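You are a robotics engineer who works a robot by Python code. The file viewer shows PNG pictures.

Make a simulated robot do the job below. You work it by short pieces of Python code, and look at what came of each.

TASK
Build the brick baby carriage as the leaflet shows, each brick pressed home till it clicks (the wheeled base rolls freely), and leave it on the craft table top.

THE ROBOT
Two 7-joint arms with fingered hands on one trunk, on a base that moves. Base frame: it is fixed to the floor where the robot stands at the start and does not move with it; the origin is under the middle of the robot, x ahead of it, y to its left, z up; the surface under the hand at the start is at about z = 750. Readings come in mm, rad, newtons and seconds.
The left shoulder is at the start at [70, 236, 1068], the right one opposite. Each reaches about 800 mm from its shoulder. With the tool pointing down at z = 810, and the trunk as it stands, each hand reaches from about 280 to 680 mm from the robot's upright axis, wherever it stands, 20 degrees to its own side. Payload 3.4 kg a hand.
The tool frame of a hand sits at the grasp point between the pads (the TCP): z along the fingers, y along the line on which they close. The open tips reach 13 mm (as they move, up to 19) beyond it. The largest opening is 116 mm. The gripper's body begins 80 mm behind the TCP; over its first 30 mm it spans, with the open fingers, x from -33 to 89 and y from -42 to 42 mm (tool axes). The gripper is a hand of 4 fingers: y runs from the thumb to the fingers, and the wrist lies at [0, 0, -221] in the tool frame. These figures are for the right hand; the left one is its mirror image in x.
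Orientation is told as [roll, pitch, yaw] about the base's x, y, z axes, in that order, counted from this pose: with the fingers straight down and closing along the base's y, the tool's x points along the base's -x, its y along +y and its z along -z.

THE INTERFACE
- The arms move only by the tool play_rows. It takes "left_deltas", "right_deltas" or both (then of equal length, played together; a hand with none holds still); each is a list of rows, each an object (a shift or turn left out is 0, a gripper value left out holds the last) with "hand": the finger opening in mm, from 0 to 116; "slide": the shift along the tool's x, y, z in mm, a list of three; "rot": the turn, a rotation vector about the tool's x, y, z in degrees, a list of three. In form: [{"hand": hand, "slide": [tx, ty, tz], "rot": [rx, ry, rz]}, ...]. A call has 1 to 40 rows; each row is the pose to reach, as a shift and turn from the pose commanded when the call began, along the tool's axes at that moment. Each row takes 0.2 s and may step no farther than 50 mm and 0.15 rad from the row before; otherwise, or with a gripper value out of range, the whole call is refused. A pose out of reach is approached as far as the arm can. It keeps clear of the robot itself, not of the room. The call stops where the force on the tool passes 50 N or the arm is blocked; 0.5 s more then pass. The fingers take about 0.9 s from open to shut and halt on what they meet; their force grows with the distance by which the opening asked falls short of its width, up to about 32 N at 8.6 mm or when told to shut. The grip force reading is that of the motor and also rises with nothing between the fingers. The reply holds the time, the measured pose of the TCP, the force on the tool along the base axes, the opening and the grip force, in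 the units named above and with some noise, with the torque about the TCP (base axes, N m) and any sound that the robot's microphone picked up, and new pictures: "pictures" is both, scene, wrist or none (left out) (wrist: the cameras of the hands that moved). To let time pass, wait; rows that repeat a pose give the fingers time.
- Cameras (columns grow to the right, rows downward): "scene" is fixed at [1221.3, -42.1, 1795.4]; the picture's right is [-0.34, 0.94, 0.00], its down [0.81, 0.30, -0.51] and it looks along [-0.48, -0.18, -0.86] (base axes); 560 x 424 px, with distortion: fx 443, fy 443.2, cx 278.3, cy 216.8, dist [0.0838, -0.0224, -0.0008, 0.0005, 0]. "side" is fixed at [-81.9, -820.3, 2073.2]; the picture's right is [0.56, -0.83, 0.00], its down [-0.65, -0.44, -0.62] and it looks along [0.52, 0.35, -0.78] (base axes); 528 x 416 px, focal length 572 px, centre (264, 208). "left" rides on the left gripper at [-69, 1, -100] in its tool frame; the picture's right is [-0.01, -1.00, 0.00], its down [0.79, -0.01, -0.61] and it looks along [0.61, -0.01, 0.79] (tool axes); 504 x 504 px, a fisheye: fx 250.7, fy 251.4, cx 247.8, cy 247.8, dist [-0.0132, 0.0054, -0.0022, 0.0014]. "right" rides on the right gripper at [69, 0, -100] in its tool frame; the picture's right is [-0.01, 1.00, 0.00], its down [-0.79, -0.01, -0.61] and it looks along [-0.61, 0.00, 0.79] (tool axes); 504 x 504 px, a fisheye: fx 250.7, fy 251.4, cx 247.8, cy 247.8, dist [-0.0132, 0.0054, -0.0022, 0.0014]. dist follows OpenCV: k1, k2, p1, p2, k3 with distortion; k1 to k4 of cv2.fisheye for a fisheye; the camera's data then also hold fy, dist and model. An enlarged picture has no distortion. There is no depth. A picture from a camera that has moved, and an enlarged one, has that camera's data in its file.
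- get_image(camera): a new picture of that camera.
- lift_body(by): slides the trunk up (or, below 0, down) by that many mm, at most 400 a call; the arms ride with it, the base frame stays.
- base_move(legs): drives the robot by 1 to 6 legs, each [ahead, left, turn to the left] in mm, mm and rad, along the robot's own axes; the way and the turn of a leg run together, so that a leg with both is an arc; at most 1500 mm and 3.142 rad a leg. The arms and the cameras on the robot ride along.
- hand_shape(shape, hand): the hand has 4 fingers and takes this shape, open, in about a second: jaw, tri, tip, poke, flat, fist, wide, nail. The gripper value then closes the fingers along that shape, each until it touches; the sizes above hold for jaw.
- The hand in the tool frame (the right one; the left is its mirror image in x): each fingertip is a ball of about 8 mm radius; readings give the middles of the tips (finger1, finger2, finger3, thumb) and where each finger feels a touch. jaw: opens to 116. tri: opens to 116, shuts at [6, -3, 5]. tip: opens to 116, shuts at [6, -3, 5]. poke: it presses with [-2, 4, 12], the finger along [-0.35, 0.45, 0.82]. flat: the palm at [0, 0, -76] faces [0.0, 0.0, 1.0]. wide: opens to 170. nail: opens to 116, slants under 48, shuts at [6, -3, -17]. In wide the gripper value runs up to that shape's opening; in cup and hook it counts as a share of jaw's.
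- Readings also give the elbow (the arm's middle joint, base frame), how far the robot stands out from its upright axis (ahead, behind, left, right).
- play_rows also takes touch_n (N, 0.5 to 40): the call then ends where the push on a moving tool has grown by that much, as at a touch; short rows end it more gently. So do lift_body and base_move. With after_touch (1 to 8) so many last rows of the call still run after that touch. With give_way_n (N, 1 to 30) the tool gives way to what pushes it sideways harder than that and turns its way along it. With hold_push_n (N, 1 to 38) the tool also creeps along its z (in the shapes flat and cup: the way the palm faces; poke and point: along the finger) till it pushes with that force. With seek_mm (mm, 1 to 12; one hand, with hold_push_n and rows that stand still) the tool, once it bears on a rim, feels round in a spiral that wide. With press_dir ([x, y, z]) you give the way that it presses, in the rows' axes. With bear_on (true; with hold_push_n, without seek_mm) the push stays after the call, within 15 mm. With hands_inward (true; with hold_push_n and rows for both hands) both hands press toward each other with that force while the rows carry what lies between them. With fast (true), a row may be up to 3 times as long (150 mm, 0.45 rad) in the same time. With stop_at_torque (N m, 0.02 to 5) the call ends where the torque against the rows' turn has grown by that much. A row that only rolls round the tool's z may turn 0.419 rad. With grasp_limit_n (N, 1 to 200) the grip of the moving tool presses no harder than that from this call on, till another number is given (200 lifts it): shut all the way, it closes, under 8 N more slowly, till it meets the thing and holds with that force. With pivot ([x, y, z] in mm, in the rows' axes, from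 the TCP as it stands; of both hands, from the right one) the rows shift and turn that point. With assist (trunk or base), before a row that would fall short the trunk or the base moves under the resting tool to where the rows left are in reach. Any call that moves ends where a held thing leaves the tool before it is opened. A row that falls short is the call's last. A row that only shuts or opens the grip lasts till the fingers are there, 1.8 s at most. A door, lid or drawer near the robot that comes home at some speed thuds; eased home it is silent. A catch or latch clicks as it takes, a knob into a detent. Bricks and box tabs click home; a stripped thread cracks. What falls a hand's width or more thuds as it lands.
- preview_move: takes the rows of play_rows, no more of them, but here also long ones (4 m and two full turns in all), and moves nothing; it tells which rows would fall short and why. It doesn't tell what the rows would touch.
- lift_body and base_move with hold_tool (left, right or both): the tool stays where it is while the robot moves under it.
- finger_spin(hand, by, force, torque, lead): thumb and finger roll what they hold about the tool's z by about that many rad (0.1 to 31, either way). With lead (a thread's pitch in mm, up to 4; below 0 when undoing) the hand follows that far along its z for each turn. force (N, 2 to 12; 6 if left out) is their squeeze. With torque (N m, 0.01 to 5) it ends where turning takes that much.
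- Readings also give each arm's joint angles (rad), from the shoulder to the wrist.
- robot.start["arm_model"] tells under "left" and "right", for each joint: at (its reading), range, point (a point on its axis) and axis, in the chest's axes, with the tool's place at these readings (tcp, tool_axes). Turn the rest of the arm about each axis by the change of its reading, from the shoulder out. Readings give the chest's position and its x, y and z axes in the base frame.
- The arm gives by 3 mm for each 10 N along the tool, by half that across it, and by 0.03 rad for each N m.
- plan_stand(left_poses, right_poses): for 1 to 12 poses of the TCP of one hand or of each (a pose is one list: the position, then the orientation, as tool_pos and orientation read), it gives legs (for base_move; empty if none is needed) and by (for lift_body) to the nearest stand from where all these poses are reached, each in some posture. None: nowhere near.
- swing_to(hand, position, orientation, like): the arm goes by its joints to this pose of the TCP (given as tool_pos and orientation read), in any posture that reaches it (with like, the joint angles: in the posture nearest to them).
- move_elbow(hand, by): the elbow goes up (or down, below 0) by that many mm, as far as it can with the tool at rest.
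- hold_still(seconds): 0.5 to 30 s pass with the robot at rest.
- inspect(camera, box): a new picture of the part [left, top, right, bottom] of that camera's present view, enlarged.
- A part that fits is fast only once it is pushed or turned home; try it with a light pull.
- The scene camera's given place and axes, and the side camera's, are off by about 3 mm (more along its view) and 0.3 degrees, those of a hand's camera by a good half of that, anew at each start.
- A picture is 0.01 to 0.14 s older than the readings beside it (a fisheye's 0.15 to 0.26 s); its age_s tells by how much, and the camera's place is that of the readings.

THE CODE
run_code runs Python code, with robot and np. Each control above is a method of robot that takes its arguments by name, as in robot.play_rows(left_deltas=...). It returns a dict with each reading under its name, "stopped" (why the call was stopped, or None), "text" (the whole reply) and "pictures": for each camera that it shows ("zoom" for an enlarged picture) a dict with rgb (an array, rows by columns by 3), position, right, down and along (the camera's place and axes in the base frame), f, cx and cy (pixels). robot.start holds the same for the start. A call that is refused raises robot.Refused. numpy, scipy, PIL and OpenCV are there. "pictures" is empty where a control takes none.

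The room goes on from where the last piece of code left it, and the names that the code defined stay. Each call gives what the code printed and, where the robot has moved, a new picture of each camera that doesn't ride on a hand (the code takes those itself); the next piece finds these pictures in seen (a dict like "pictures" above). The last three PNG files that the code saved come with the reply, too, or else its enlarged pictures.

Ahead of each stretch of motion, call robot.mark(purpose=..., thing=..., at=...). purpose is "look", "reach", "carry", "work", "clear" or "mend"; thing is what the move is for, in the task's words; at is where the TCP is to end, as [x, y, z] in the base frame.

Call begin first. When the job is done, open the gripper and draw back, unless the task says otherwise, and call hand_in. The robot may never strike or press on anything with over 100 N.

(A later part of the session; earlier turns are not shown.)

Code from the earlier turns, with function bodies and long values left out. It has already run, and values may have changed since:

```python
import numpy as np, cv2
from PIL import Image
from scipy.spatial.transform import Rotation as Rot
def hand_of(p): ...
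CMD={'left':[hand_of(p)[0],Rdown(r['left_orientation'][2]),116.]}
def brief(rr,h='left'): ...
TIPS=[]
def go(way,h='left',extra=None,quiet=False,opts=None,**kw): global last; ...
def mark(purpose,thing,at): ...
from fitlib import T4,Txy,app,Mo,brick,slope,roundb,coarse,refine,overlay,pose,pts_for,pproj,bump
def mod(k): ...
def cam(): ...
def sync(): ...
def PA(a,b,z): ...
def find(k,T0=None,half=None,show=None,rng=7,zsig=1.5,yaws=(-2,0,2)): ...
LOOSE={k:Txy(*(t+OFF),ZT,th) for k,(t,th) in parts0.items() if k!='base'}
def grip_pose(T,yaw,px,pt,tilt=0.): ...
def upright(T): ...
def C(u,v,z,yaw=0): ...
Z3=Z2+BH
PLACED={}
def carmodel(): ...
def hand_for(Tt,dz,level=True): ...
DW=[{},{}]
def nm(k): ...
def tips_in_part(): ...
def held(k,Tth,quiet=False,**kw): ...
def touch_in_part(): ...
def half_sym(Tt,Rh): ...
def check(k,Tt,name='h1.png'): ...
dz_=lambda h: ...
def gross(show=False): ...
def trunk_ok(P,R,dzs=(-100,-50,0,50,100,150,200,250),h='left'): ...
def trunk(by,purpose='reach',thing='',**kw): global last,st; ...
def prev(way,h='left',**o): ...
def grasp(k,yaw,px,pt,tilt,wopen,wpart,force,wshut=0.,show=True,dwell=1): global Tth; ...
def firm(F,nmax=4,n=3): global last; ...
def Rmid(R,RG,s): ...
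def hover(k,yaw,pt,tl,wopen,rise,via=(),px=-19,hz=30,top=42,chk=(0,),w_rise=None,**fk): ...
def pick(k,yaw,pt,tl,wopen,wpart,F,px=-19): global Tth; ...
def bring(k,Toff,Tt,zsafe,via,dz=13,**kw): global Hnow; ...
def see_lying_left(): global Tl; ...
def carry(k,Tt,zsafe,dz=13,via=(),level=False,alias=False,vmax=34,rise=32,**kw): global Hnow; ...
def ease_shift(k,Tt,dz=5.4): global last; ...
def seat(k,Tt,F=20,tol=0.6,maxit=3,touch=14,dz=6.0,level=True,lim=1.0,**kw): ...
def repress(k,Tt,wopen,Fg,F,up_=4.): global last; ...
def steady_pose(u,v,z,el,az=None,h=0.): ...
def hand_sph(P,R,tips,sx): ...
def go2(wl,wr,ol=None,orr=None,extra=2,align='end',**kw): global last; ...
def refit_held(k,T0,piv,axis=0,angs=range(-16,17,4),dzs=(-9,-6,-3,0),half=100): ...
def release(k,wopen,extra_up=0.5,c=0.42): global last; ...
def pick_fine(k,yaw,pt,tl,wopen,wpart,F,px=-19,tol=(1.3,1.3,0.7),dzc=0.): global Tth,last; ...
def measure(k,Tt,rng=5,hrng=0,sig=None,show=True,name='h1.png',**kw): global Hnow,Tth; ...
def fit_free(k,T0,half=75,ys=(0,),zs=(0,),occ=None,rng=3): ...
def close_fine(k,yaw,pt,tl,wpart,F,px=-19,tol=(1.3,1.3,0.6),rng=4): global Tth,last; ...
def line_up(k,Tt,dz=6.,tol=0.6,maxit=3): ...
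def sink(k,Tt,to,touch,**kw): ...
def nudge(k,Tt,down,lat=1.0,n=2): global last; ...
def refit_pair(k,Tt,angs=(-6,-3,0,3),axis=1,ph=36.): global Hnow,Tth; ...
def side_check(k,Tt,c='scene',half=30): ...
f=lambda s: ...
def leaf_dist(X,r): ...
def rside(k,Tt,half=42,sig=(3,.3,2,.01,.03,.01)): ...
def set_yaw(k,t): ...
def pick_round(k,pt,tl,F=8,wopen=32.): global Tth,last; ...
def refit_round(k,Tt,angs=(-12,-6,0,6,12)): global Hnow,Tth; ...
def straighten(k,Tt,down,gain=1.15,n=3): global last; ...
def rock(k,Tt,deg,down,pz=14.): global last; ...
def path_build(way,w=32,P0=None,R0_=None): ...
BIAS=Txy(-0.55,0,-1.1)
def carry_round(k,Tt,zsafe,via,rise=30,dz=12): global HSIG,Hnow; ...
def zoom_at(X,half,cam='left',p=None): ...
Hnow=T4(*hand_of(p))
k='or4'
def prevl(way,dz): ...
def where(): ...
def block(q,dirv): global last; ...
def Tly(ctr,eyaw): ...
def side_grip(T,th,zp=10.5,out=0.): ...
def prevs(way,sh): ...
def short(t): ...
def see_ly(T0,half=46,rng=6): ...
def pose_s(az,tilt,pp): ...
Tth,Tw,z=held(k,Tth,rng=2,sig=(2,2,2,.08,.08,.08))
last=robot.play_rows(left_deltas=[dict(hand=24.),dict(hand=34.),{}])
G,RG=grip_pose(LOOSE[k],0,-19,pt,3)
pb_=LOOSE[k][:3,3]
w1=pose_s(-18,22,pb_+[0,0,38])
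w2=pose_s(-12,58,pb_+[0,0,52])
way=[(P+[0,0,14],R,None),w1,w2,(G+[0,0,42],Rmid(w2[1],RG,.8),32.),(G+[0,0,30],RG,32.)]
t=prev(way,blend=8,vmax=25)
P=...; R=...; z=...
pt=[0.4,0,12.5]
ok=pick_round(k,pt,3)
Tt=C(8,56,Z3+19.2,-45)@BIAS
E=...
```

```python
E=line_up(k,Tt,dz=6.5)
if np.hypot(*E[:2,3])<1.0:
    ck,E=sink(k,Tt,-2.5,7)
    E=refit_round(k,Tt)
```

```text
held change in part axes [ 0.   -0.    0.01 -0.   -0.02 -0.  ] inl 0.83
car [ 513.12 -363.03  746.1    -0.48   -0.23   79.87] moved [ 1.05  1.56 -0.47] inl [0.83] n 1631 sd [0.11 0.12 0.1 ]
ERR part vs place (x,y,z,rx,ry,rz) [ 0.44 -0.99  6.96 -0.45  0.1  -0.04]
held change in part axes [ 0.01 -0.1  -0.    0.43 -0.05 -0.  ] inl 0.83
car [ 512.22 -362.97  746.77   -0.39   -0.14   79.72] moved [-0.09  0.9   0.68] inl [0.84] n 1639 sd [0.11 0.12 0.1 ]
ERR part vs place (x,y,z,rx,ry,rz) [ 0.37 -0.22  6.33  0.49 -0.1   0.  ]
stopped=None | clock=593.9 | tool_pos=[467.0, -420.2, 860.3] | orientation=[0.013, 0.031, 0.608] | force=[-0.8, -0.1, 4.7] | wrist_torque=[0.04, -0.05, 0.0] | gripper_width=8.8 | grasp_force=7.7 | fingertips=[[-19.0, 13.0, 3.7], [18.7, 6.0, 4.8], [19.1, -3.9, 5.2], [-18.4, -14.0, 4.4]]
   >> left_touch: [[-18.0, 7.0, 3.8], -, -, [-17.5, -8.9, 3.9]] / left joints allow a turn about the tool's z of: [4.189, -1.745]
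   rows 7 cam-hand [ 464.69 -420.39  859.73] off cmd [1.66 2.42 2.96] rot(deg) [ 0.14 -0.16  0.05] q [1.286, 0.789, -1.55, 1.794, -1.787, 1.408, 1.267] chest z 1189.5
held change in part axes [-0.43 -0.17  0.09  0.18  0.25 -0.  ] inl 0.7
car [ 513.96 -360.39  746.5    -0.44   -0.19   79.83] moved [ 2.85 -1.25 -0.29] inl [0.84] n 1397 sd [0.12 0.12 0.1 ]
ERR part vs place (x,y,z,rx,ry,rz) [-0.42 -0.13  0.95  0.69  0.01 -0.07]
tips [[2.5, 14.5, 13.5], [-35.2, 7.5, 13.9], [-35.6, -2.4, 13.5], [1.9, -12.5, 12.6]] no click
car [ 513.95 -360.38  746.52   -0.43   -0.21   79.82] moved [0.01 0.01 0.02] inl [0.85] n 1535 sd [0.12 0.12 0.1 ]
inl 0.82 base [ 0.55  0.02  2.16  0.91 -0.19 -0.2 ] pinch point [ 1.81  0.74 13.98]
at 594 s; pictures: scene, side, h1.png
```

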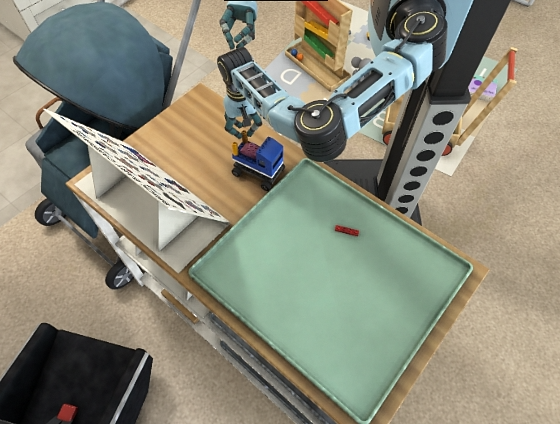

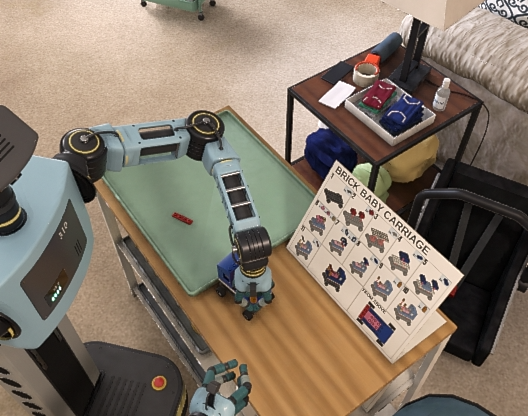

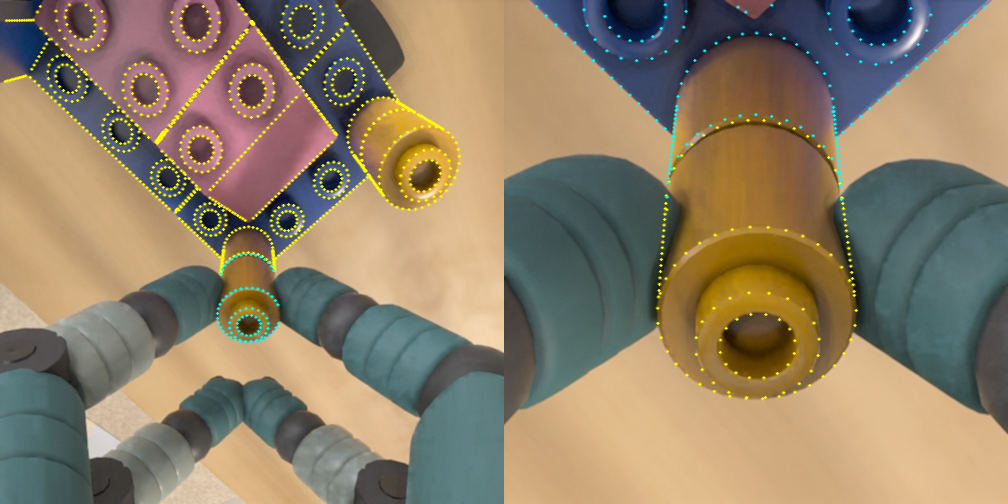

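```python
ck,E=nudge(k,Tt,1.3,lat=0.)
E=refit_round(k,Tt)
```

```text
stopped=None | clock=595.0 | tool_pos=[466.4, -421.3, 861.0] | orientation=[0.012, 0.035, 0.607] | force=[-0.2, -0.3, 5.2] | wrist_torque=[0.05, -0.08, 0.02] | gripper_width=8.8 | grasp_force=8.6 | fingertips=[[-19.0, 13.0, 3.7], [18.7, 6.0, 4.8], [19.1, -3.9, 5.2], [-18.4, -14.0, 4.4]]
   >> left_mean force: [-0.79, 0.01, 5.38] / left_touch: [[-18.3, 7.4, 3.3], -, -, [-18.0, -8.0, 4.6]] / right_mean force: [-0.15, 0.02, -0.01] / left joints allow a turn about the tool's z of: [4.189, -1.745] / heard: click
held change in part axes [-0.23 -0.06  0.06 -0.47 -0.05  0.01] inl 0.83
car [ 513.8  -362.29  747.8    -0.58   -0.12   79.83] moved [-1.9  -0.19  1.29] inl [0.85] n 1552 sd [0.11 0.12 0.09]
ERR part vs place (x,y,z,rx,ry,rz) [ 0.33  0.07  0.7   0.45 -0.31 -0.19]
tips [[1.8, 14.4, 12.2], [-35.9, 7.3, 12.8], [-36.3, -2.6, 12.3], [1.3, -12.6, 11.3]] CLICK
car [ 513.77 -362.31  747.81   -0.56   -0.11   79.84] moved [-0.02  0.03  0.  ] inl [0.85] n 1489 sd [0.12 0.12 0.1 ]
inl 0.86 base [ 0.51  0.08  0.93  0.34 -0.31 -0.22] pinch point [ 1.8   0.86 12.45]
at 595 s; pictures: scene, side, h1.png
```

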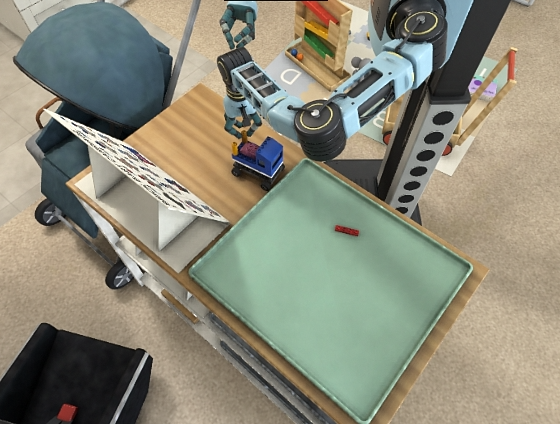

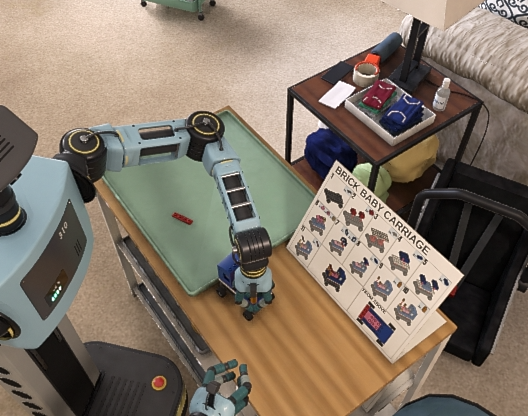

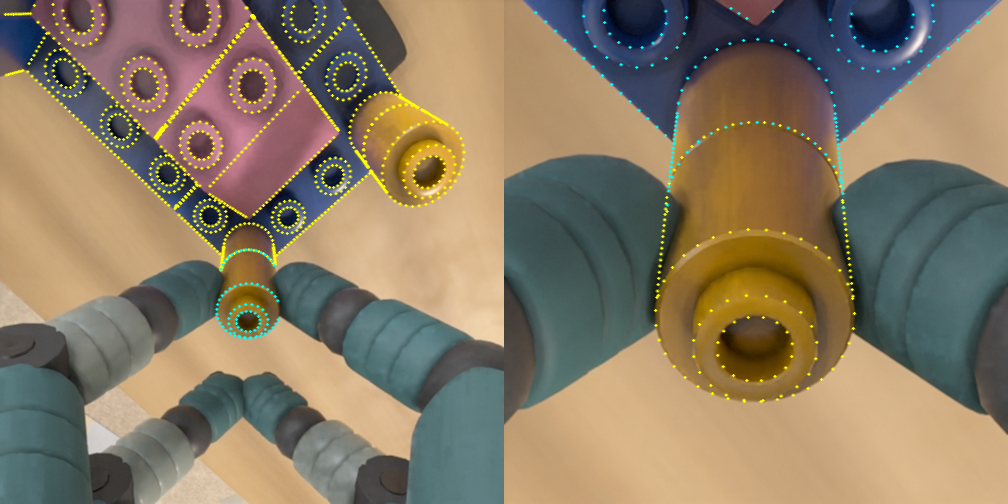

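```python
release(k,30.)
PLACED[k]=C(8,56,Z3+19.2); mcar=carmodel(); del LOOSE[k]
SHRINK=0; k='rplate'; m=mod(k); print(m.X.min(0),m.X.max(0))
pt=[0,0,9.3]; P,R=CMD['left'][:2]; G,RG=grip_pose(LOOSE[k],0,0,pt,0)
via=[(PA(625,-110,922),.3,None),(PA(630,20,880),.7,None)]
way=[(P+[0,0,45],R,30.)]+[(p_,Rmid(R,RG,s_),30.) for p_,s_,w_ in via]+[(G+[0,0,42],RG,30.),(G+[0,0,26],RG,30.)]
print(path_build(way,w=30),prev(way,blend=14))
print([ (round(t[1],1),t[2][:,2].round(1).tolist()) for t in TIPS if 55<t[1]<66][:30])
```

```text
released [0.6, -0.2, 0.3] 31.1 None []
[-31.8  -7.8   0. ] [31.8   7.8  10.75]
[6.4, 13.0, 23.2, 104.0, 205.4] every row is in reach
[(57.1, [4.1, 5.2, 5.5, 4.1]), (56.0, [5.1, 5.0, 5.2, 4.9]), (55.8, [5.1, 5.0, 5.2, 4.9]), (56.1, [5.1, 4.1, 5.2, 4.9]), (56.4, [5.1, 4.9, 5.2, 5.2]), (56.0, [4.9, 6.0, 5.2, 5.4]), (56.0, [5.2, 6.0, 5.2, 5.4]), (55.8, [4.1, 3.9, 4.8, 5.3]), (58.0, [4.9, 4.5, 3.4, 3.7]), (58.5, [4.8, 5.0, 4.9, 4.6]), (55.6, [4.3, 3.8, 4.2, 3.6]), (55.7, [5.5, 5.0, 4.0, 4.2])]
at 597 s; pictures: scene, side
```

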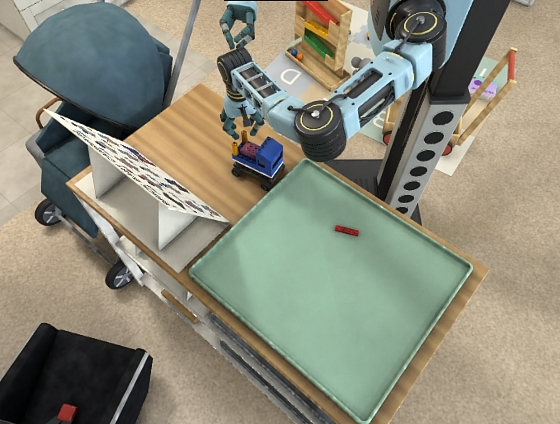

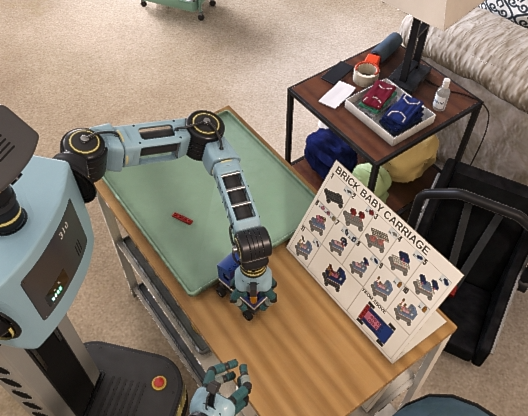

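```python
via=[(PA(630,-110,926),.3,None),(PA(630,20,880),.7,None)]
print(hover(k,0,pt,0,30.,52,via=via,px=0,hz=24))
```

```text
stopped=None | clock=600.5 | tool_pos=[616.1, -64.0, 794.5] | orientation=[-0.001, 0.0, 1.643] | force=[-0.6, 0.2, 0.2] | wrist_torque=[0.0, 0.0, 0.01] | gripper_width=30.5 | grasp_force=0.0 | fingertips=[[-18.3, 22.8, 5.2], [19.2, 23.0, 5.3], [19.2, -22.6, 4.5], [-18.0, -23.3, 3.8]]
   >> left_mean force: [0.22, 0.13, -0.49] / right_mean force: [0.0, 0.21, -0.06] / left joints allow a turn about the tool's z of: [5.934, -1.571]
   rows 15 cam-hand [616.23 -65.35 792.46] off cmd [ 0.29 -0.34  1.16] rot(deg) [-0.12 -0.04 -0.04] q [1.023, 2.068, -1.939, 2.353, -2.072, 0.799, 1.728] chest z 1190.1
rplate [619.47 -67.49 753.34   0.01   0.05  94.13] inl 0.95 sd [0.05 0.17 0.3 ] shift [ 3.53 -2.48  0.34]
clear [(30.0, 66.3, 'rim'), (0, 72.9, 'rim')]
side car vs belief [ 1.82 -1.2  -0.72  0.17  0.27  0.28] inl 0.81
scene car vs belief [ 0.58 -3.04 -0.85  0.19  0.01  0.22] inl 0.76
True
at 601 s; pictures: scene, side, h1.png
```

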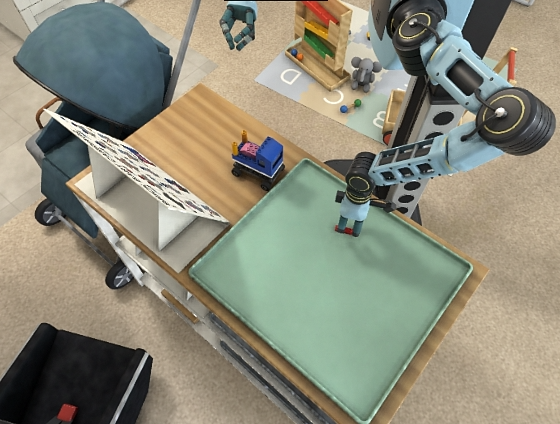

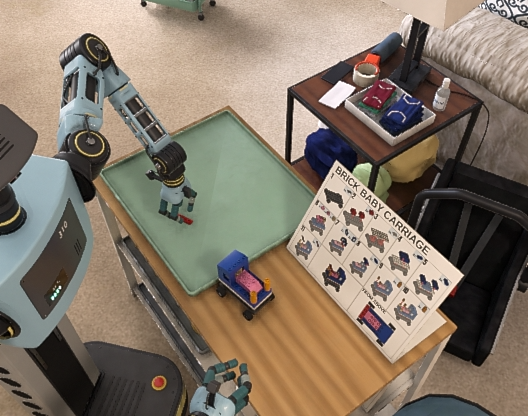

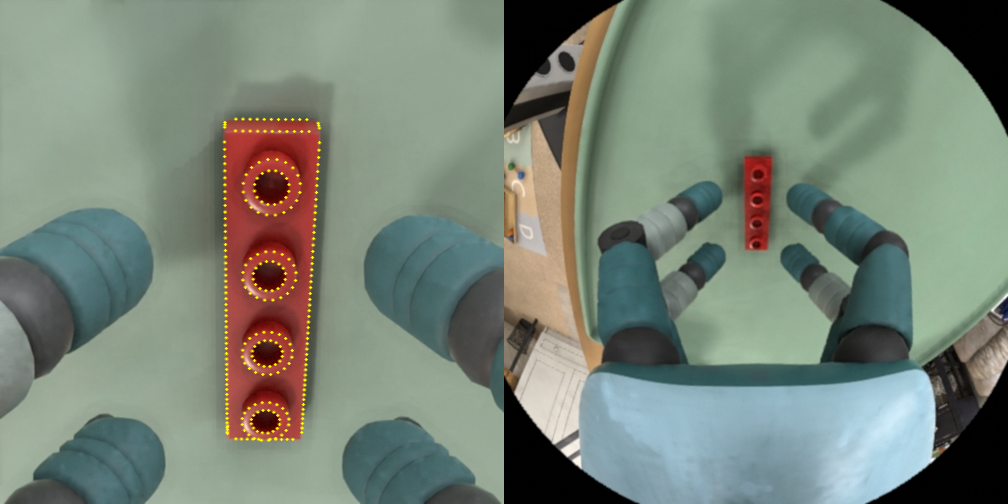

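```python
G,RG=grip_pose(LOOSE[k],0,0,pt,0)
go([(G+[0,0,13],RG,27.),(G+[0,0,3],RG,25.)],extra=DW,opts=dict(vmax=10,blend=4))
def look_plate(rng=3):
    global Tth,z
    P,R=sync(); Tth,Tw,z=held(k,np.linalg.inv(T4(P,R))@LOOSE[k],rng=rng,sig=(4,4,3,.003,.003,.1)); LOOSE[k]=upright(Tw)
    print('plate in tool',pose(Tth),'tips',tips_in_part().round(1).tolist())
    Image.fromarray(overlay(z,[(mod(k),Tw)],s=1)).save('h1.png'); return P,R
P,R=look_plate()
```

```text
stopped=None | clock=601.8 | tool_pos=[620.3, -64.9, 771.6] | orientation=[-0.001, 0.0, 1.643] | force=[0.4, 0.3, 0.2] | wrist_torque=[0.0, 0.0, -0.02] | gripper_width=23.8 | grasp_force=0.0 | fingertips=[[-19.1, 20.3, 5.1], [18.9, 20.5, 5.5], [19.9, -20.1, 5.7], [-17.9, -20.6, 5.5]]
   >> left_mean force: [-0.17, -0.08, -0.55] / right_mean force: [0.05, -0.37, 0.0] / left joints allow a turn about the tool's z of: [5.934, -1.745]
   rows 6 cam-hand [620.03 -67.87 769.7 ] off cmd [ 0.55 -0.37 -0.94] rot(deg) [-0.08 -0.06 -0.07] q [1.023, 1.981, -1.988, 2.279, -2.114, 0.75, 1.777] chest z 1190.1
held change in part axes [ 0.21 -0.01 -1.58 -0.   -0.01 -0.07] inl 0.9
plate in tool [  -0.64    0.53   17.94 -179.94    0.09 -180.  ] tips [[18.5, 19.8, 12.8], [-19.5, 20.0, 12.4], [-20.5, -20.6, 12.3], [17.3, -21.1, 12.4]]
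at 602 s; pictures: scene, side, h1.png
```

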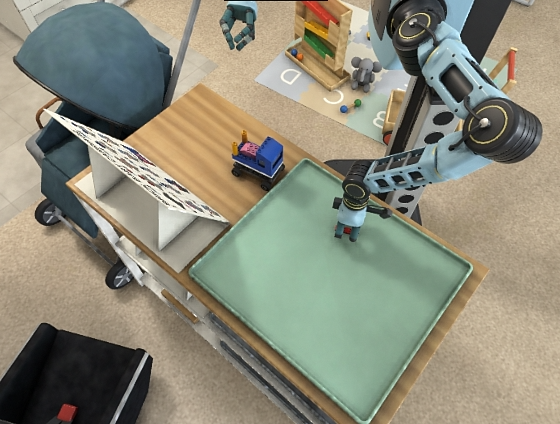

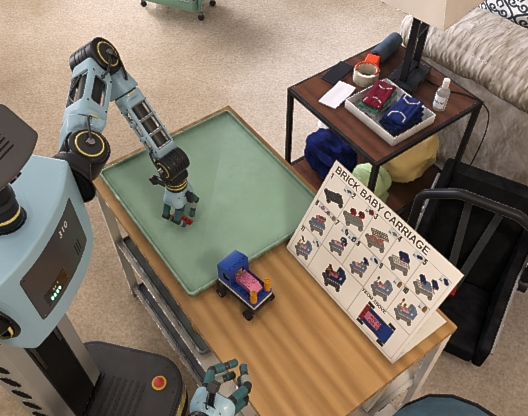

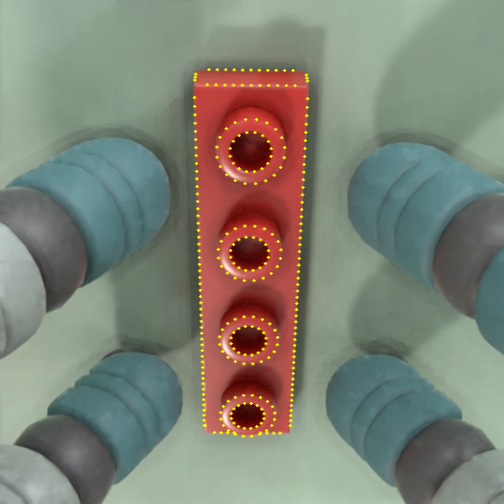

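```python
d=LOOSE[k][:3,:3]@np.array([0.6,0.3,0])
rr=go([(P+d+[0,0,-2],R,None),(P+d+[0,0,-12],R,None)],opts=dict(vmax=2.5,amax=.02,blend=0,ease=False),touch_n=17,extra=[{}])
P,R=look_plate()
```

```text
stopped=stopped in row 5 (left hand): the force on the tool changed by as much as was asked; the commanded pose now lies on the row's line, as far along as the tool got | clock=603.3 | tool_pos=[619.5, -65.7, 770.6] | orientation=[-0.001, 0.0, 1.643] | force=[1.6, -0.2, 3.3] | wrist_torque=[-0.01, 0.05, 0.01] | gripper_width=23.9 | grasp_force=0.1 | fingertips=[[-19.1, 20.3, 5.1], [18.9, 20.5, 5.5], [19.9, -20.1, 5.7], [-17.9, -20.6, 5.5]]
   >> left_touch: [[-20.0, 22.1, 13.7], [17.9, 21.9, 14.3], -, [-21.9, -22.7, 13.6]] / left joints allow a turn about the tool's z of: [5.934, -1.745] / stopped in row 5 (left hand): the force on the tool changed by as much as was asked; the commanded pose now lies on the row's line, as far along as the tool got
   rows 6 cam-hand [619.69 -67.81 768.64] off cmd [ 0.01 -0.52 10.93] rot(deg) [-0.02 -0.04 -0.  ] q [1.018, 1.977, -1.99, 2.279, -2.124, 0.747, 1.785] chest z 1189.9
held change in part axes [-0.86 -0.73  1.74  0.01  0.03  0.04] inl 0.92
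plate in tool [   0.3    -0.53   15.14 -179.89    0.08  179.96] tips [[19.4, 20.8, 10.0], [-18.6, 21.1, 9.6], [-19.6, -19.5, 9.5], [18.2, -20.1, 9.7]]
at 603 s; pictures: scene, side, h1.png
```

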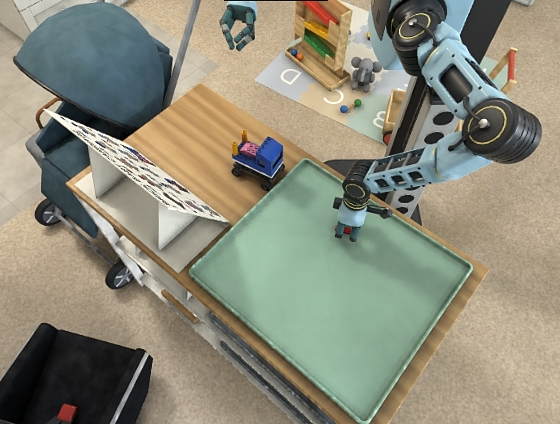

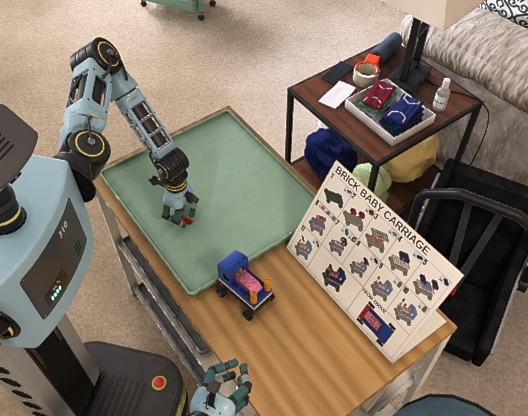

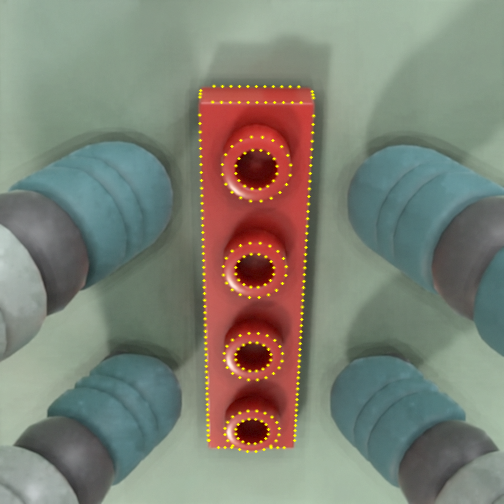

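```python
sl=[0,0,4.6]
last=robot.play_rows(left_deltas=[dict(slide=[0,0,2.5]),dict(slide=sl),dict(slide=sl),dict(slide=sl,hand=0.),dict(slide=sl,hand=0.),dict(slide=sl,hand=0.)],grasp_limit_n=200); CMD['left'][2]=0.; brief(last)
P,R=look_plate(); print(touch_in_part())
```

```text
stopped=None | clock=605.6 | tool_pos=[620.5, -65.9, 769.7] | orientation=[-0.01, -0.001, 1.648] | force=[4.2, 0.2, 15.9] | wrist_torque=[0.04, -0.1, 0.0] | gripper_width=9.4 | grasp_force=4.8 | fingertips=[[-19.6, 17.9, 3.9], [19.3, 8.1, 4.4], [19.0, -17.5, 3.6], [-19.6, -8.5, 3.7]]
   >> left_mean force: [2.66, 0.58, 16.21] / left_touch: [[-19.2, 12.4, 8.0], [18.0, 3.5, 7.8], [20.8, -13.2, 8.4], [-18.6, -7.0, 9.1]] / right_mean force: [-0.09, -0.19, -0.03] / left joints allow a turn about the tool's z of: [5.934, -1.745]
held change in part axes [ 0.16  0.77 -2.09 -0.   -0.01  6.43] inl 0.49
plate in tool [   0.56    0.17   15.77 -179.52   -0.04  173.72] tips [[22.0, 15.5, 11.8], [-17.8, 10.0, 11.3], [-20.3, -15.4, 12.3], [19.1, -10.7, 12.2]]
[[21.0, 10.1, 7.7], [-17.0, 5.3, 7.9], [-21.6, -11.0, 7.5], [18.3, -9.2, 6.8]]
at 606 s; pictures: scene, side, h1.png
```

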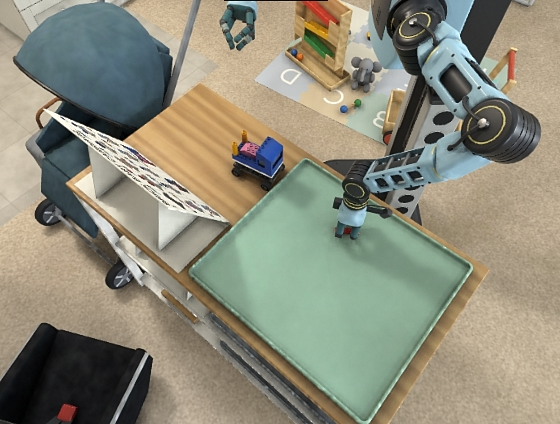

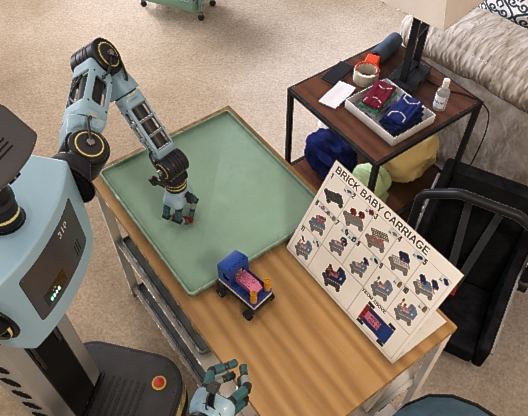

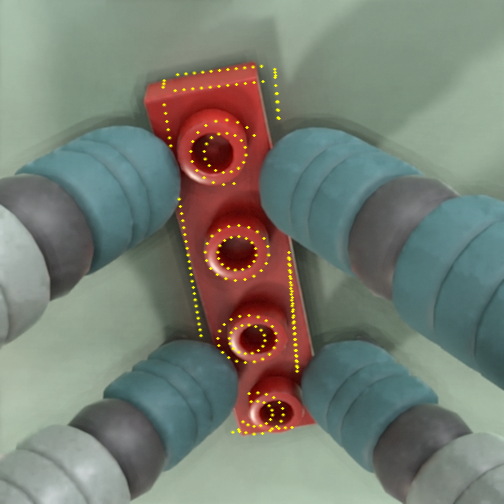

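```python
last=robot.play_rows(left_deltas=[dict(hand=0.)]*3,grasp_limit_n=200); brief(last)
def fit_plate(yaws=(-14,-10,-6,-2,2,6),rolls=(0,),show=True):
    global Tth,Hnow,z
    p=cam(); Hnow=T4(*hand_of(p)); T0=Hnow@Tth; z=zoom_at(app(T0,mod(k).X[::5]),62,p=p); res=[]
    for r_ in rolls:
        W=T0@T4([0,0,5.],Rot.from_rotvec([np.radians(r_),0,0]).as_matrix())@T4([0,0,-5.],np.eye(3))
        T1=coarse([z],mod(k),W,rng=2.5,step=.5,yaws=yaws,zs=(-1.5,0,1.5)); T2,inf=refine([z],mod(k),T1,Tp=T1,sig6=(3,3,2,.06,.06,.1),ks=(2,1.5,1.2,.9,.7,.5,.5,.4)); res.append((inf['inl'],T2))
    inl,Tw=max(res,key=lambda t:t[0]); Tth=np.linalg.inv(Hnow)@Tw
    print('inl',inl,'in tool',pose(Tth),'world',pose(Tw),'tips',tips_in_part().round(1).tolist(),'touch',touch_in_part())
    if show: Image.fromarray(overlay(z,[(mod(k),Tw)],s=1)).save('h1.png')
    return Tw
Tw=fit_plate(yaws=(-8,-4,0,4,8,12),rolls=(-8,0,8))
```

```text
stopped=None | clock=606.3 | tool_pos=[620.4, -65.8, 769.7] | orientation=[-0.008, 0.001, 1.648] | force=[4.2, -0.3, 14.5] | wrist_torque=[0.01, -0.07, -0.01] | gripper_width=9.7 | grasp_force=5.5 | fingertips=[[-19.6, 17.9, 3.9], [19.3, 8.1, 4.4], [19.0, -17.5, 3.6], [-19.6, -8.5, 3.7]]
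   >> left_mean force: [3.84, 0.11, 15.05] / left_touch: [[-19.5, 10.7, 8.3], [18.4, 4.6, 7.5], [19.8, -13.2, 7.7], [-18.2, -5.6, 8.6]] / right_mean force: [-0.26, -0.02, -0.05] / left joints allow a turn about the tool's z of: [5.934, -1.745]
inl 0.9 in tool [   0.03   -1.21   14.92 -179.88   -0.04  167.63] world [621.07 -67.75 753.59  -0.32   0.29 106.87] tips [[23.3, 14.5, 11.0], [-16.8, 13.2, 10.5], [-22.0, -11.8, 11.3], [17.6, -11.3, 11.3]] touch [[21.6, 7.5, 6.6], [-16.7, 9.6, 7.4], [-21.9, -7.5, 7.2], [16.9, -8.2, 6.4]]
at 606 s; pictures: scene, side, h1.png
```

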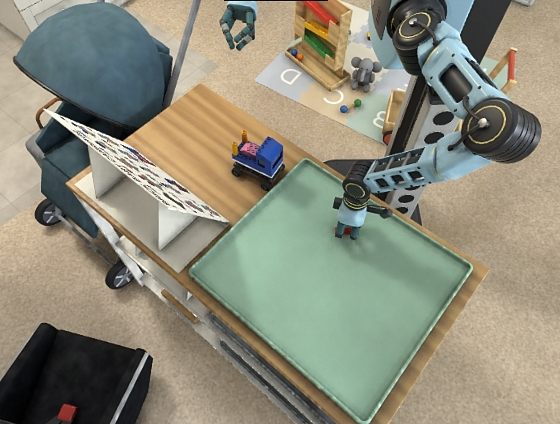

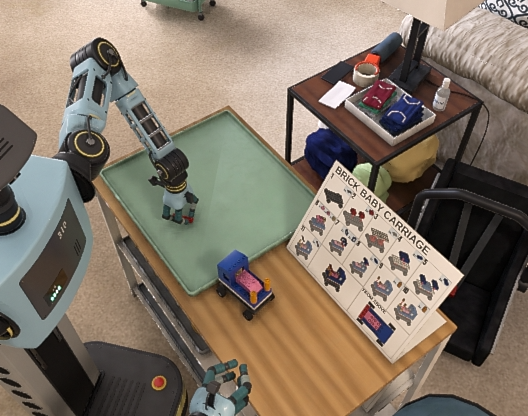

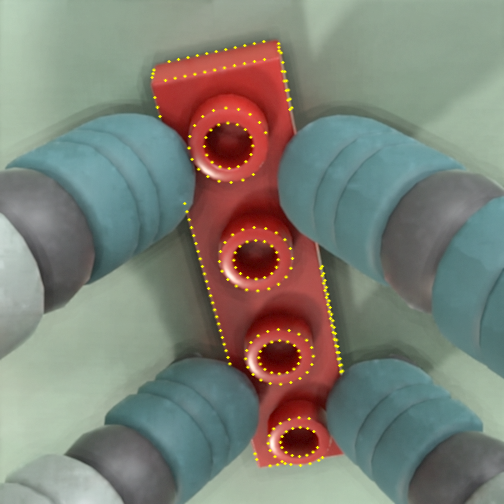

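```python
LOOSE[k]=upright(Tw); P,R=sync()
G,RG=grip_pose(LOOSE[k],0,0,pt,0); robot.mark(purpose='mend',thing=nm(k),at=[float(x) for x in G])
last=robot.play_rows(left_deltas=[dict(slide=[0,0,-3.5]),dict(slide=[0,0,-5.],hand=34.)]); brief(last); P,R=sync(); CMD['left'][2]=34.
go([(P+[0,0,6],R,None),(G+[0,0,14],RG,None)],opts=dict(vmax=12,blend=3))
last=robot.hand_shape(shape='nail',hand='left'); brief(last); CMD['left'][2]=last['left_gripper_width']
P,R=look_plate()
Image.fromarray(np.hstack([overlay(z,[(mod(k),LOOSE[k])],s=1),cam()['rgb']])).save('h1.png')
```

```text
stopped=None | clock=607.5 | tool_pos=[618.5, -63.4, 769.3] | orientation=[-0.002, 0.001, 1.649] | force=[0.4, 1.2, 0.8] | wrist_torque=[-0.04, 0.01, 0.02] | gripper_width=42.6 | grasp_force=0.2 | fingertips=[[-18.7, 27.3, 3.3], [19.5, 24.8, 3.9], [18.9, -30.8, 5.1], [-19.2, -30.2, 3.8]]
   >> left_touch: [-, [13.9, 26.8, 13.2], -, -] / left joints allow a turn about the tool's z of: [5.934, -1.745]
stopped=None | clock=608.8 | tool_pos=[621.4, -65.2, 783.1] | orientation=[0.0, -0.001, 1.862] | force=[-0.9, -0.1, -0.1] | wrist_torque=[-0.02, 0.0, -0.01] | gripper_width=35.0 | grasp_force=0.1 | fingertips=[[-19.4, 25.0, 4.2], [19.5, 24.8, 3.9], [19.4, -25.0, 4.9], [-19.1, -24.9, 4.9]]
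   >> left joints allow a turn about the tool's z of: [6.283, -1.396]
   rows 3 cam-hand [622.03 -68.33 781.18] off cmd [ 0.96 -0.59 -0.71] rot(deg) [ 0.05 -0.11 -0.13] q [1.04, 2.021, -1.969, 2.307, -2.08, 0.789, 1.958] chest z 1190.0
stopped=None | clock=609.7 | tool_pos=[621.5, -65.2, 783.1] | orientation=[-0.002, -0.001, 1.861] | force=[0.1, -0.2, 1.2] | wrist_torque=[-0.02, -0.01, -0.02] | gripper_width=115.6 | grasp_force=0.0 | fingertips=[[-18.7, 64.3, 4.7], [19.0, 65.4, 5.1], [19.0, -64.9, 4.9], [-18.1, -65.4, 4.5]]
held change in part axes [ 0.32 -0.54 -0.64 -0.01  0.06  0.06] inl 0.92
plate in tool [  -1.2     0.36   28.23 -179.89   -0.08  179.73] tips [[17.8, 63.9, 23.4], [-19.9, 65.2, 23.0], [-20.5, -65.1, 23.4], [16.6, -65.8, 23.9]]
at 610 s; pictures: scene, side, h1.png
```

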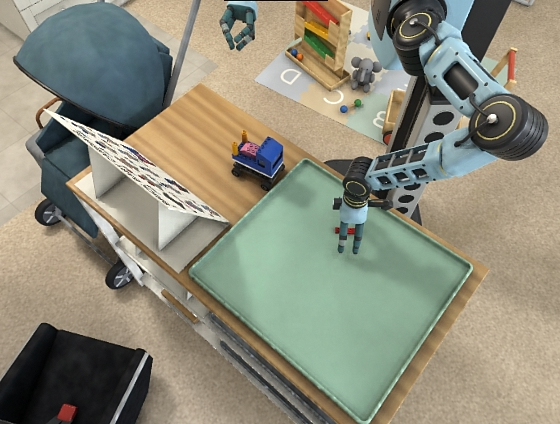

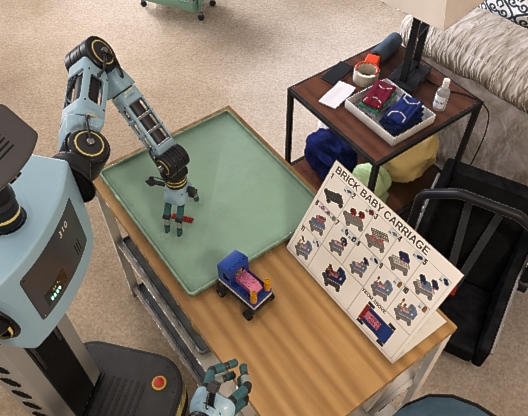

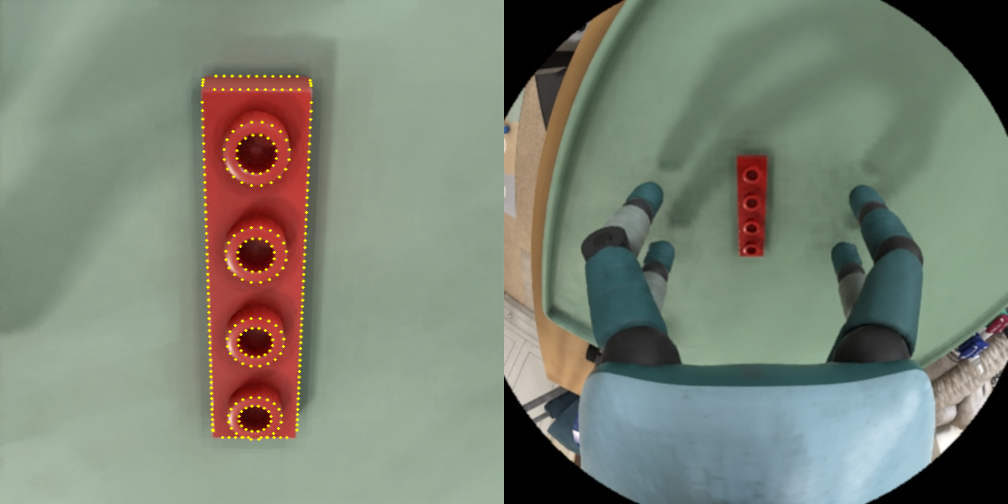

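```python
last=robot.play_rows(left_deltas=[dict(hand=26.)],grasp_limit_n=200); CMD['left'][2]=26.; brief(last)
P,R=look_plate()
s_=zoom_at(app(LOOSE[k],[[0,0,25]]),26,cam='scene'); s2=zoom_at(app(LOOSE[k],[[0,0,25]]),24,cam='side')
Image.fromarray(np.hstack([cam()['rgb'][:410],s_['rgb'][:410],s2['rgb'][:410]])).save('h2.png')
```

```text
stopped=None | clock=611.8 | tool_pos=[621.6, -65.2, 783.1] | orientation=[-0.002, -0.001, 1.861] | force=[-0.8, 0.0, 0.7] | wrist_torque=[0.02, -0.02, 0.01] | gripper_width=25.9 | grasp_force=0.0 | fingertips=[[-18.9, 20.0, -18.6], [19.2, 21.0, -18.1], [19.7, -20.8, -17.4], [-18.7, -20.9, -18.1]]
   >> left_mean force: [-0.08, 0.12, -0.22] / right_mean force: [-0.02, -0.1, -0.13] / left joints allow a turn about the tool's z of: [6.283, -1.396]
held change in part axes [-0.13  0.02 -0.29 -0.02  0.09  0.05] inl 0.89
plate in tool [  -1.07    0.37   28.41 -179.9    -0.11  179.67] tips [[17.8, 19.6, 47.0], [-20.2, 20.8, 46.4], [-21.0, -21.0, 45.8], [17.4, -21.3, 46.6]]
at 612 s; pictures: scene, side, h1.png, h2.png
```

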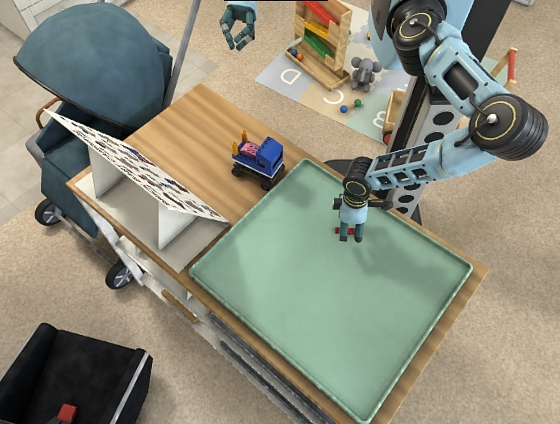

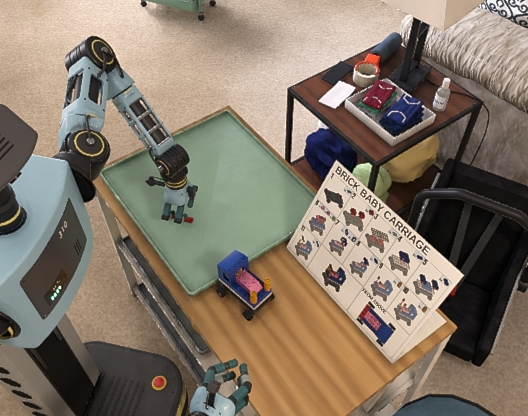

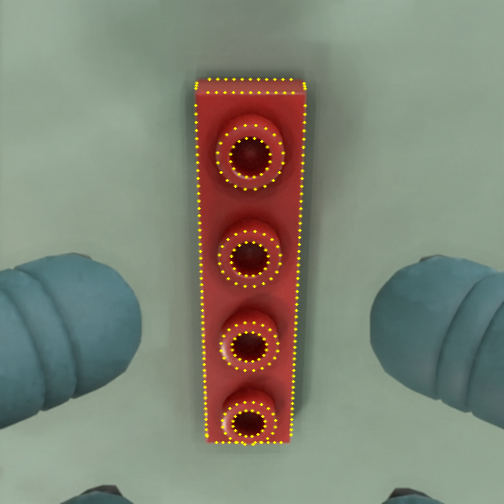

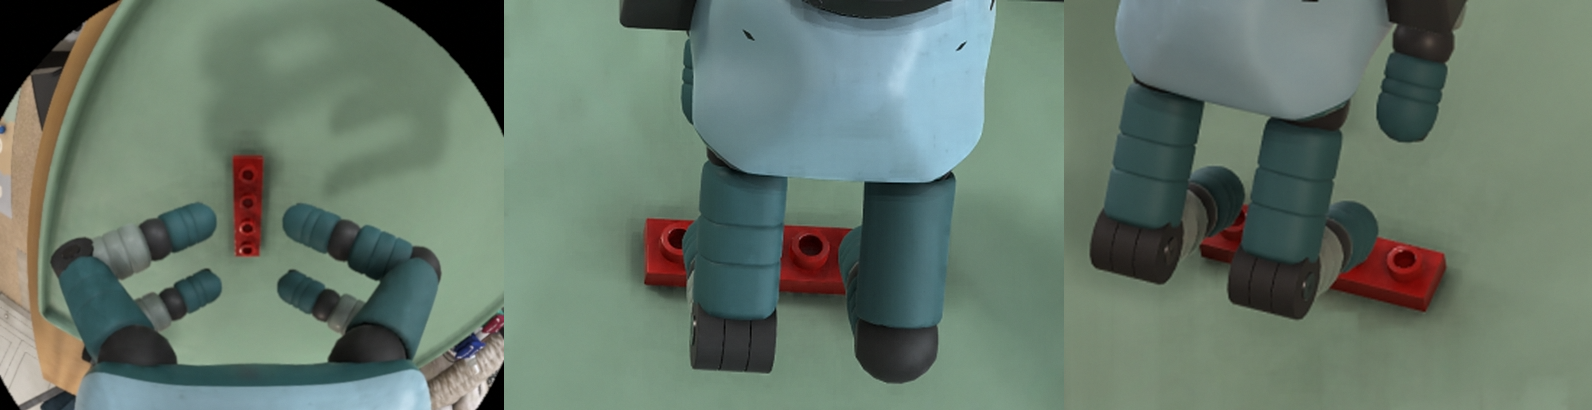

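```python
print([ (kk, (app(T_,mod(kk).X).min(0).round(1),app(T_,mod(kk).X).max(0).round(1))) for kk,T_ in PLACED.items() if kk in ('roof','or4','or3','pink')])
Gn=app(LOOSE[k],[0,0,9.3-18.]); RG=grip_pose(LOOSE[k],0,0,pt,0)[1]
mark('reach',nm(k),Gn)
go([(Gn+[0,0,15],RG,None),(Gn+[0,0,4],RG,None)],extra=DW,opts=dict(vmax=12,blend=4))
P,R=look_plate()
```

```text
[('pink', (array([-15.8, -15.8,  76.8]), array([ 15.8,  15.8, 100.4]))), ('roof', (array([ 16.2, -31.8, 115.2]), array([ 63.8,  31.8, 138.8]))), ('or3', (array([-63.8, -31.8,  96. ]), array([-48.2, -16.2, 119.6]))), ('or4', (array([-63.8,  16.2,  96. ]), array([-48.2,  31.8, 119.6])))]
stopped=None | clock=613.1 | tool_pos=[619.0, -64.0, 749.5] | orientation=[-0.002, -0.005, 1.87] | force=[-0.4, 0.3, -0.1] | wrist_torque=[0.03, 0.01, 0.02] | gripper_width=25.9 | grasp_force=0.0 | fingertips=[[-19.2, 20.9, -16.9], [19.0, 20.5, -17.3], [18.4, -21.0, -17.0], [-19.1, -21.7, -16.1]]
   >> left_mean force: [0.18, -0.1, -0.33] / right_mean force: [0.23, 0.25, 0.35] / left joints allow a turn about the tool's z of: [6.283, -1.222]
   rows 6 cam-hand [620.48 -67.38 747.82] off cmd [-1.04  0.03 -0.14] rot(deg) [0.24 0.01 0.06] q [1.035, 1.906, -2.054, 2.22, -2.169, 0.71, 2.061] chest z 1190.0
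held change in part axes [-0.02 -0.06 -0.87 -0.02  0.03 -0.16] inl 0.93
plate in tool [   0.34   -1.05   -3.98 -179.96   -0.26 -179.78] tips [[19.4, 22.0, 13.0], [-18.8, 21.5, 13.2], [-18.0, -20.0, 13.0], [19.5, -20.6, 12.2]]
at 613 s; pictures: scene, side, h1.png
```

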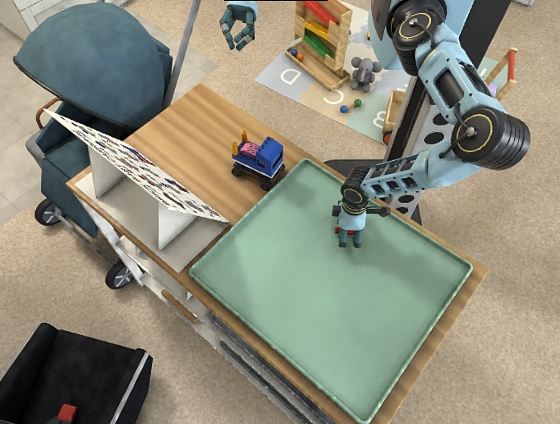

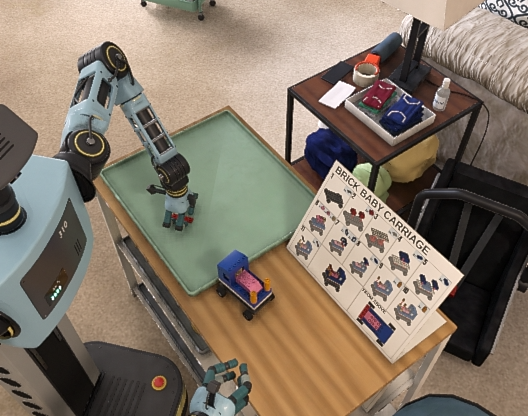

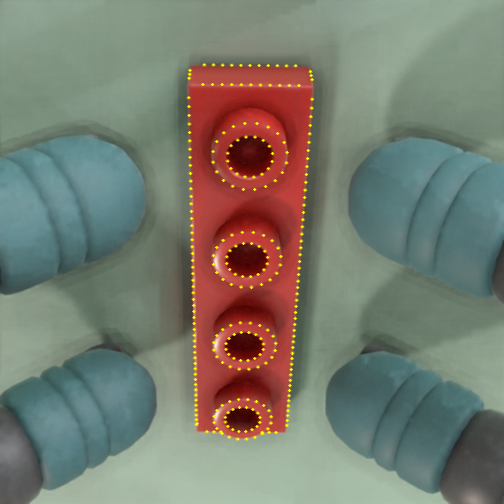

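```python
sl=[float(v) for v in R.T@(LOOSE[k][:3,:3]@np.array([-0.3,-0.8,-2.5]))]
last=robot.play_rows(left_deltas=[dict(slide=sl)]*4,hold_push_n=3); brief(last)
P,R=look_plate()
if last['left_force'][2]>1.5:
    last=robot.play_rows(left_deltas=[dict(hand=0.)]*2,hold_push_n=3,grasp_limit_n=5); CMD['left'][2]=0.; brief(last)
    Tw=fit_plate(yaws=(-8,-4,0,4,8),rolls=(-8,0,8))
```

```text
stopped=None | clock=614.1 | tool_pos=[619.8, -64.5, 747.4] | orientation=[-0.003, -0.007, 1.87] | force=[-0.2, 2.0, 5.1] | wrist_torque=[-0.01, 0.01, -0.01] | gripper_width=26.2 | grasp_force=0.1 | fingertips=[[-19.2, 20.9, -16.9], [19.5, 20.8, -18.4], [18.4, -21.0, -17.0], [-19.1, -21.7, -16.1]]
   >> left_mean force: [-0.15, 0.73, 4.81] / left_touch: [[-16.9, 19.2, -8.1], [20.6, 19.4, -8.2], [20.7, -19.4, -8.3], [-16.1, -19.3, -8.0]] / right_mean force: [0.3, -0.48, 0.06] / left joints allow a turn about the tool's z of: [6.283, -1.222]
held change in part axes [ 0.78  0.88  0.53 -0.02  0.02 -0.01] inl 0.92
plate in tool [   0.74   -0.11   -6.72 -179.89   -0.27 -179.76] tips [[19.8, 21.1, 10.2], [-18.9, 20.9, 11.5], [-17.6, -20.9, 10.2], [19.9, -21.5, 9.5]]
stopped=None | clock=615.2 | tool_pos=[621.0, -64.9, 747.4] | orientation=[-0.002, -0.005, 1.87] | force=[0.8, 0.1, 2.2] | wrist_torque=[0.03, -0.01, 0.05] | gripper_width=11.3 | grasp_force=5.6 | fingertips=[[-18.6, 13.0, -17.1], [19.1, 12.6, -18.3], [18.2, -13.6, -17.7], [-19.1, -12.5, -17.8]]
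   >> left_mean force: [0.36, 0.21, 2.6] / left_touch: [[-19.1, 7.4, -13.8], [19.0, 7.5, -14.0], [18.8, -8.2, -14.3], [-19.0, -7.8, -14.9]] / right_mean force: [-0.04, 0.0, 0.32] / left joints allow a turn about the tool's z of: [6.283, -1.222]
inl 0.99 in tool [ -0.4   -0.62  -6.48 179.74  -0.36 179.83] world [620.64 -67.55 752.47  -0.3    0.18 107.21] tips [[18.2, 13.5, 10.8], [-19.5, 13.2, 11.8], [-18.7, -13.0, 11.0], [18.6, -12.0, 11.4]] touch [[18.7, 7.9, 7.5], [-19.4, 8.1, 7.4], [-19.3, -7.6, 7.7], [18.5, -7.3, 8.5]]
at 615 s; pictures: scene, side, h1.png
```

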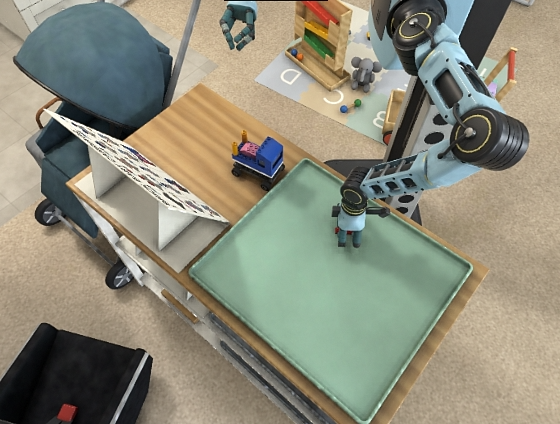

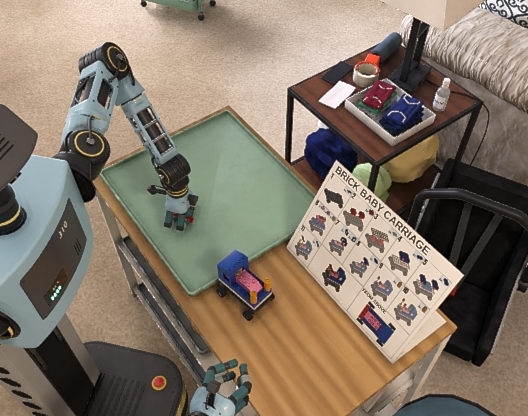

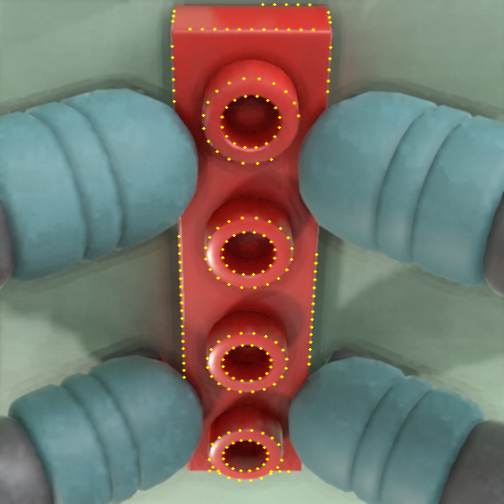

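```python
Tt=C(8,32,Z3+38.4,-90); mark('carry',nm(k),hand_for(Tt,0,True)[0])
last=robot.play_rows(left_deltas=[dict(slide=[0,0,-3.]),dict(slide=[0,0,-10.]),dict(slide=[0,0,-10.]),dict(slide=[0,0,-10.])]); brief(last)
Tw=fit_plate(yaws=(-4,0,4),rolls=(-8,0,8))
```

```text
stopped=None | clock=616.5 | tool_pos=[621.7, -64.4, 756.6] | orientation=[-0.002, -0.005, 1.87] | force=[0.1, 0.5, 0.5] | wrist_torque=[-0.05, 0.0, 0.02] | gripper_width=5.9 | grasp_force=4.8 | fingertips=[[-18.7, 11.1, -18.1], [18.2, 8.3, -20.3], [18.3, -8.7, -19.6], [-18.9, -11.4, -17.0]]
   >> left_mean force: [0.06, 0.09, 0.22] / left_touch: [[-19.6, 8.1, -8.9], [22.6, 5.2, -11.6], -, [-17.7, -7.9, -9.2]] / right_mean force: [-0.09, -0.18, 0.03] / left joints allow a turn about the tool's z of: [6.283, -1.047]
inl 0.91 in tool [   0.41   -0.66   -1.56  179.98   -0.04 -179.82] world [622.45 -67.81 757.61  -0.21  -0.09 106.82] tips [[19.1, 11.8, 16.6], [-17.8, 8.9, 18.7], [-17.9, -8.1, 18.0], [19.3, -10.7, 15.4]] touch [[20.0, 8.8, 7.4], [-22.2, 5.8, 10.0], None, [18.1, -7.2, 7.6]]
at 617 s; pictures: scene, side, h1.png
```

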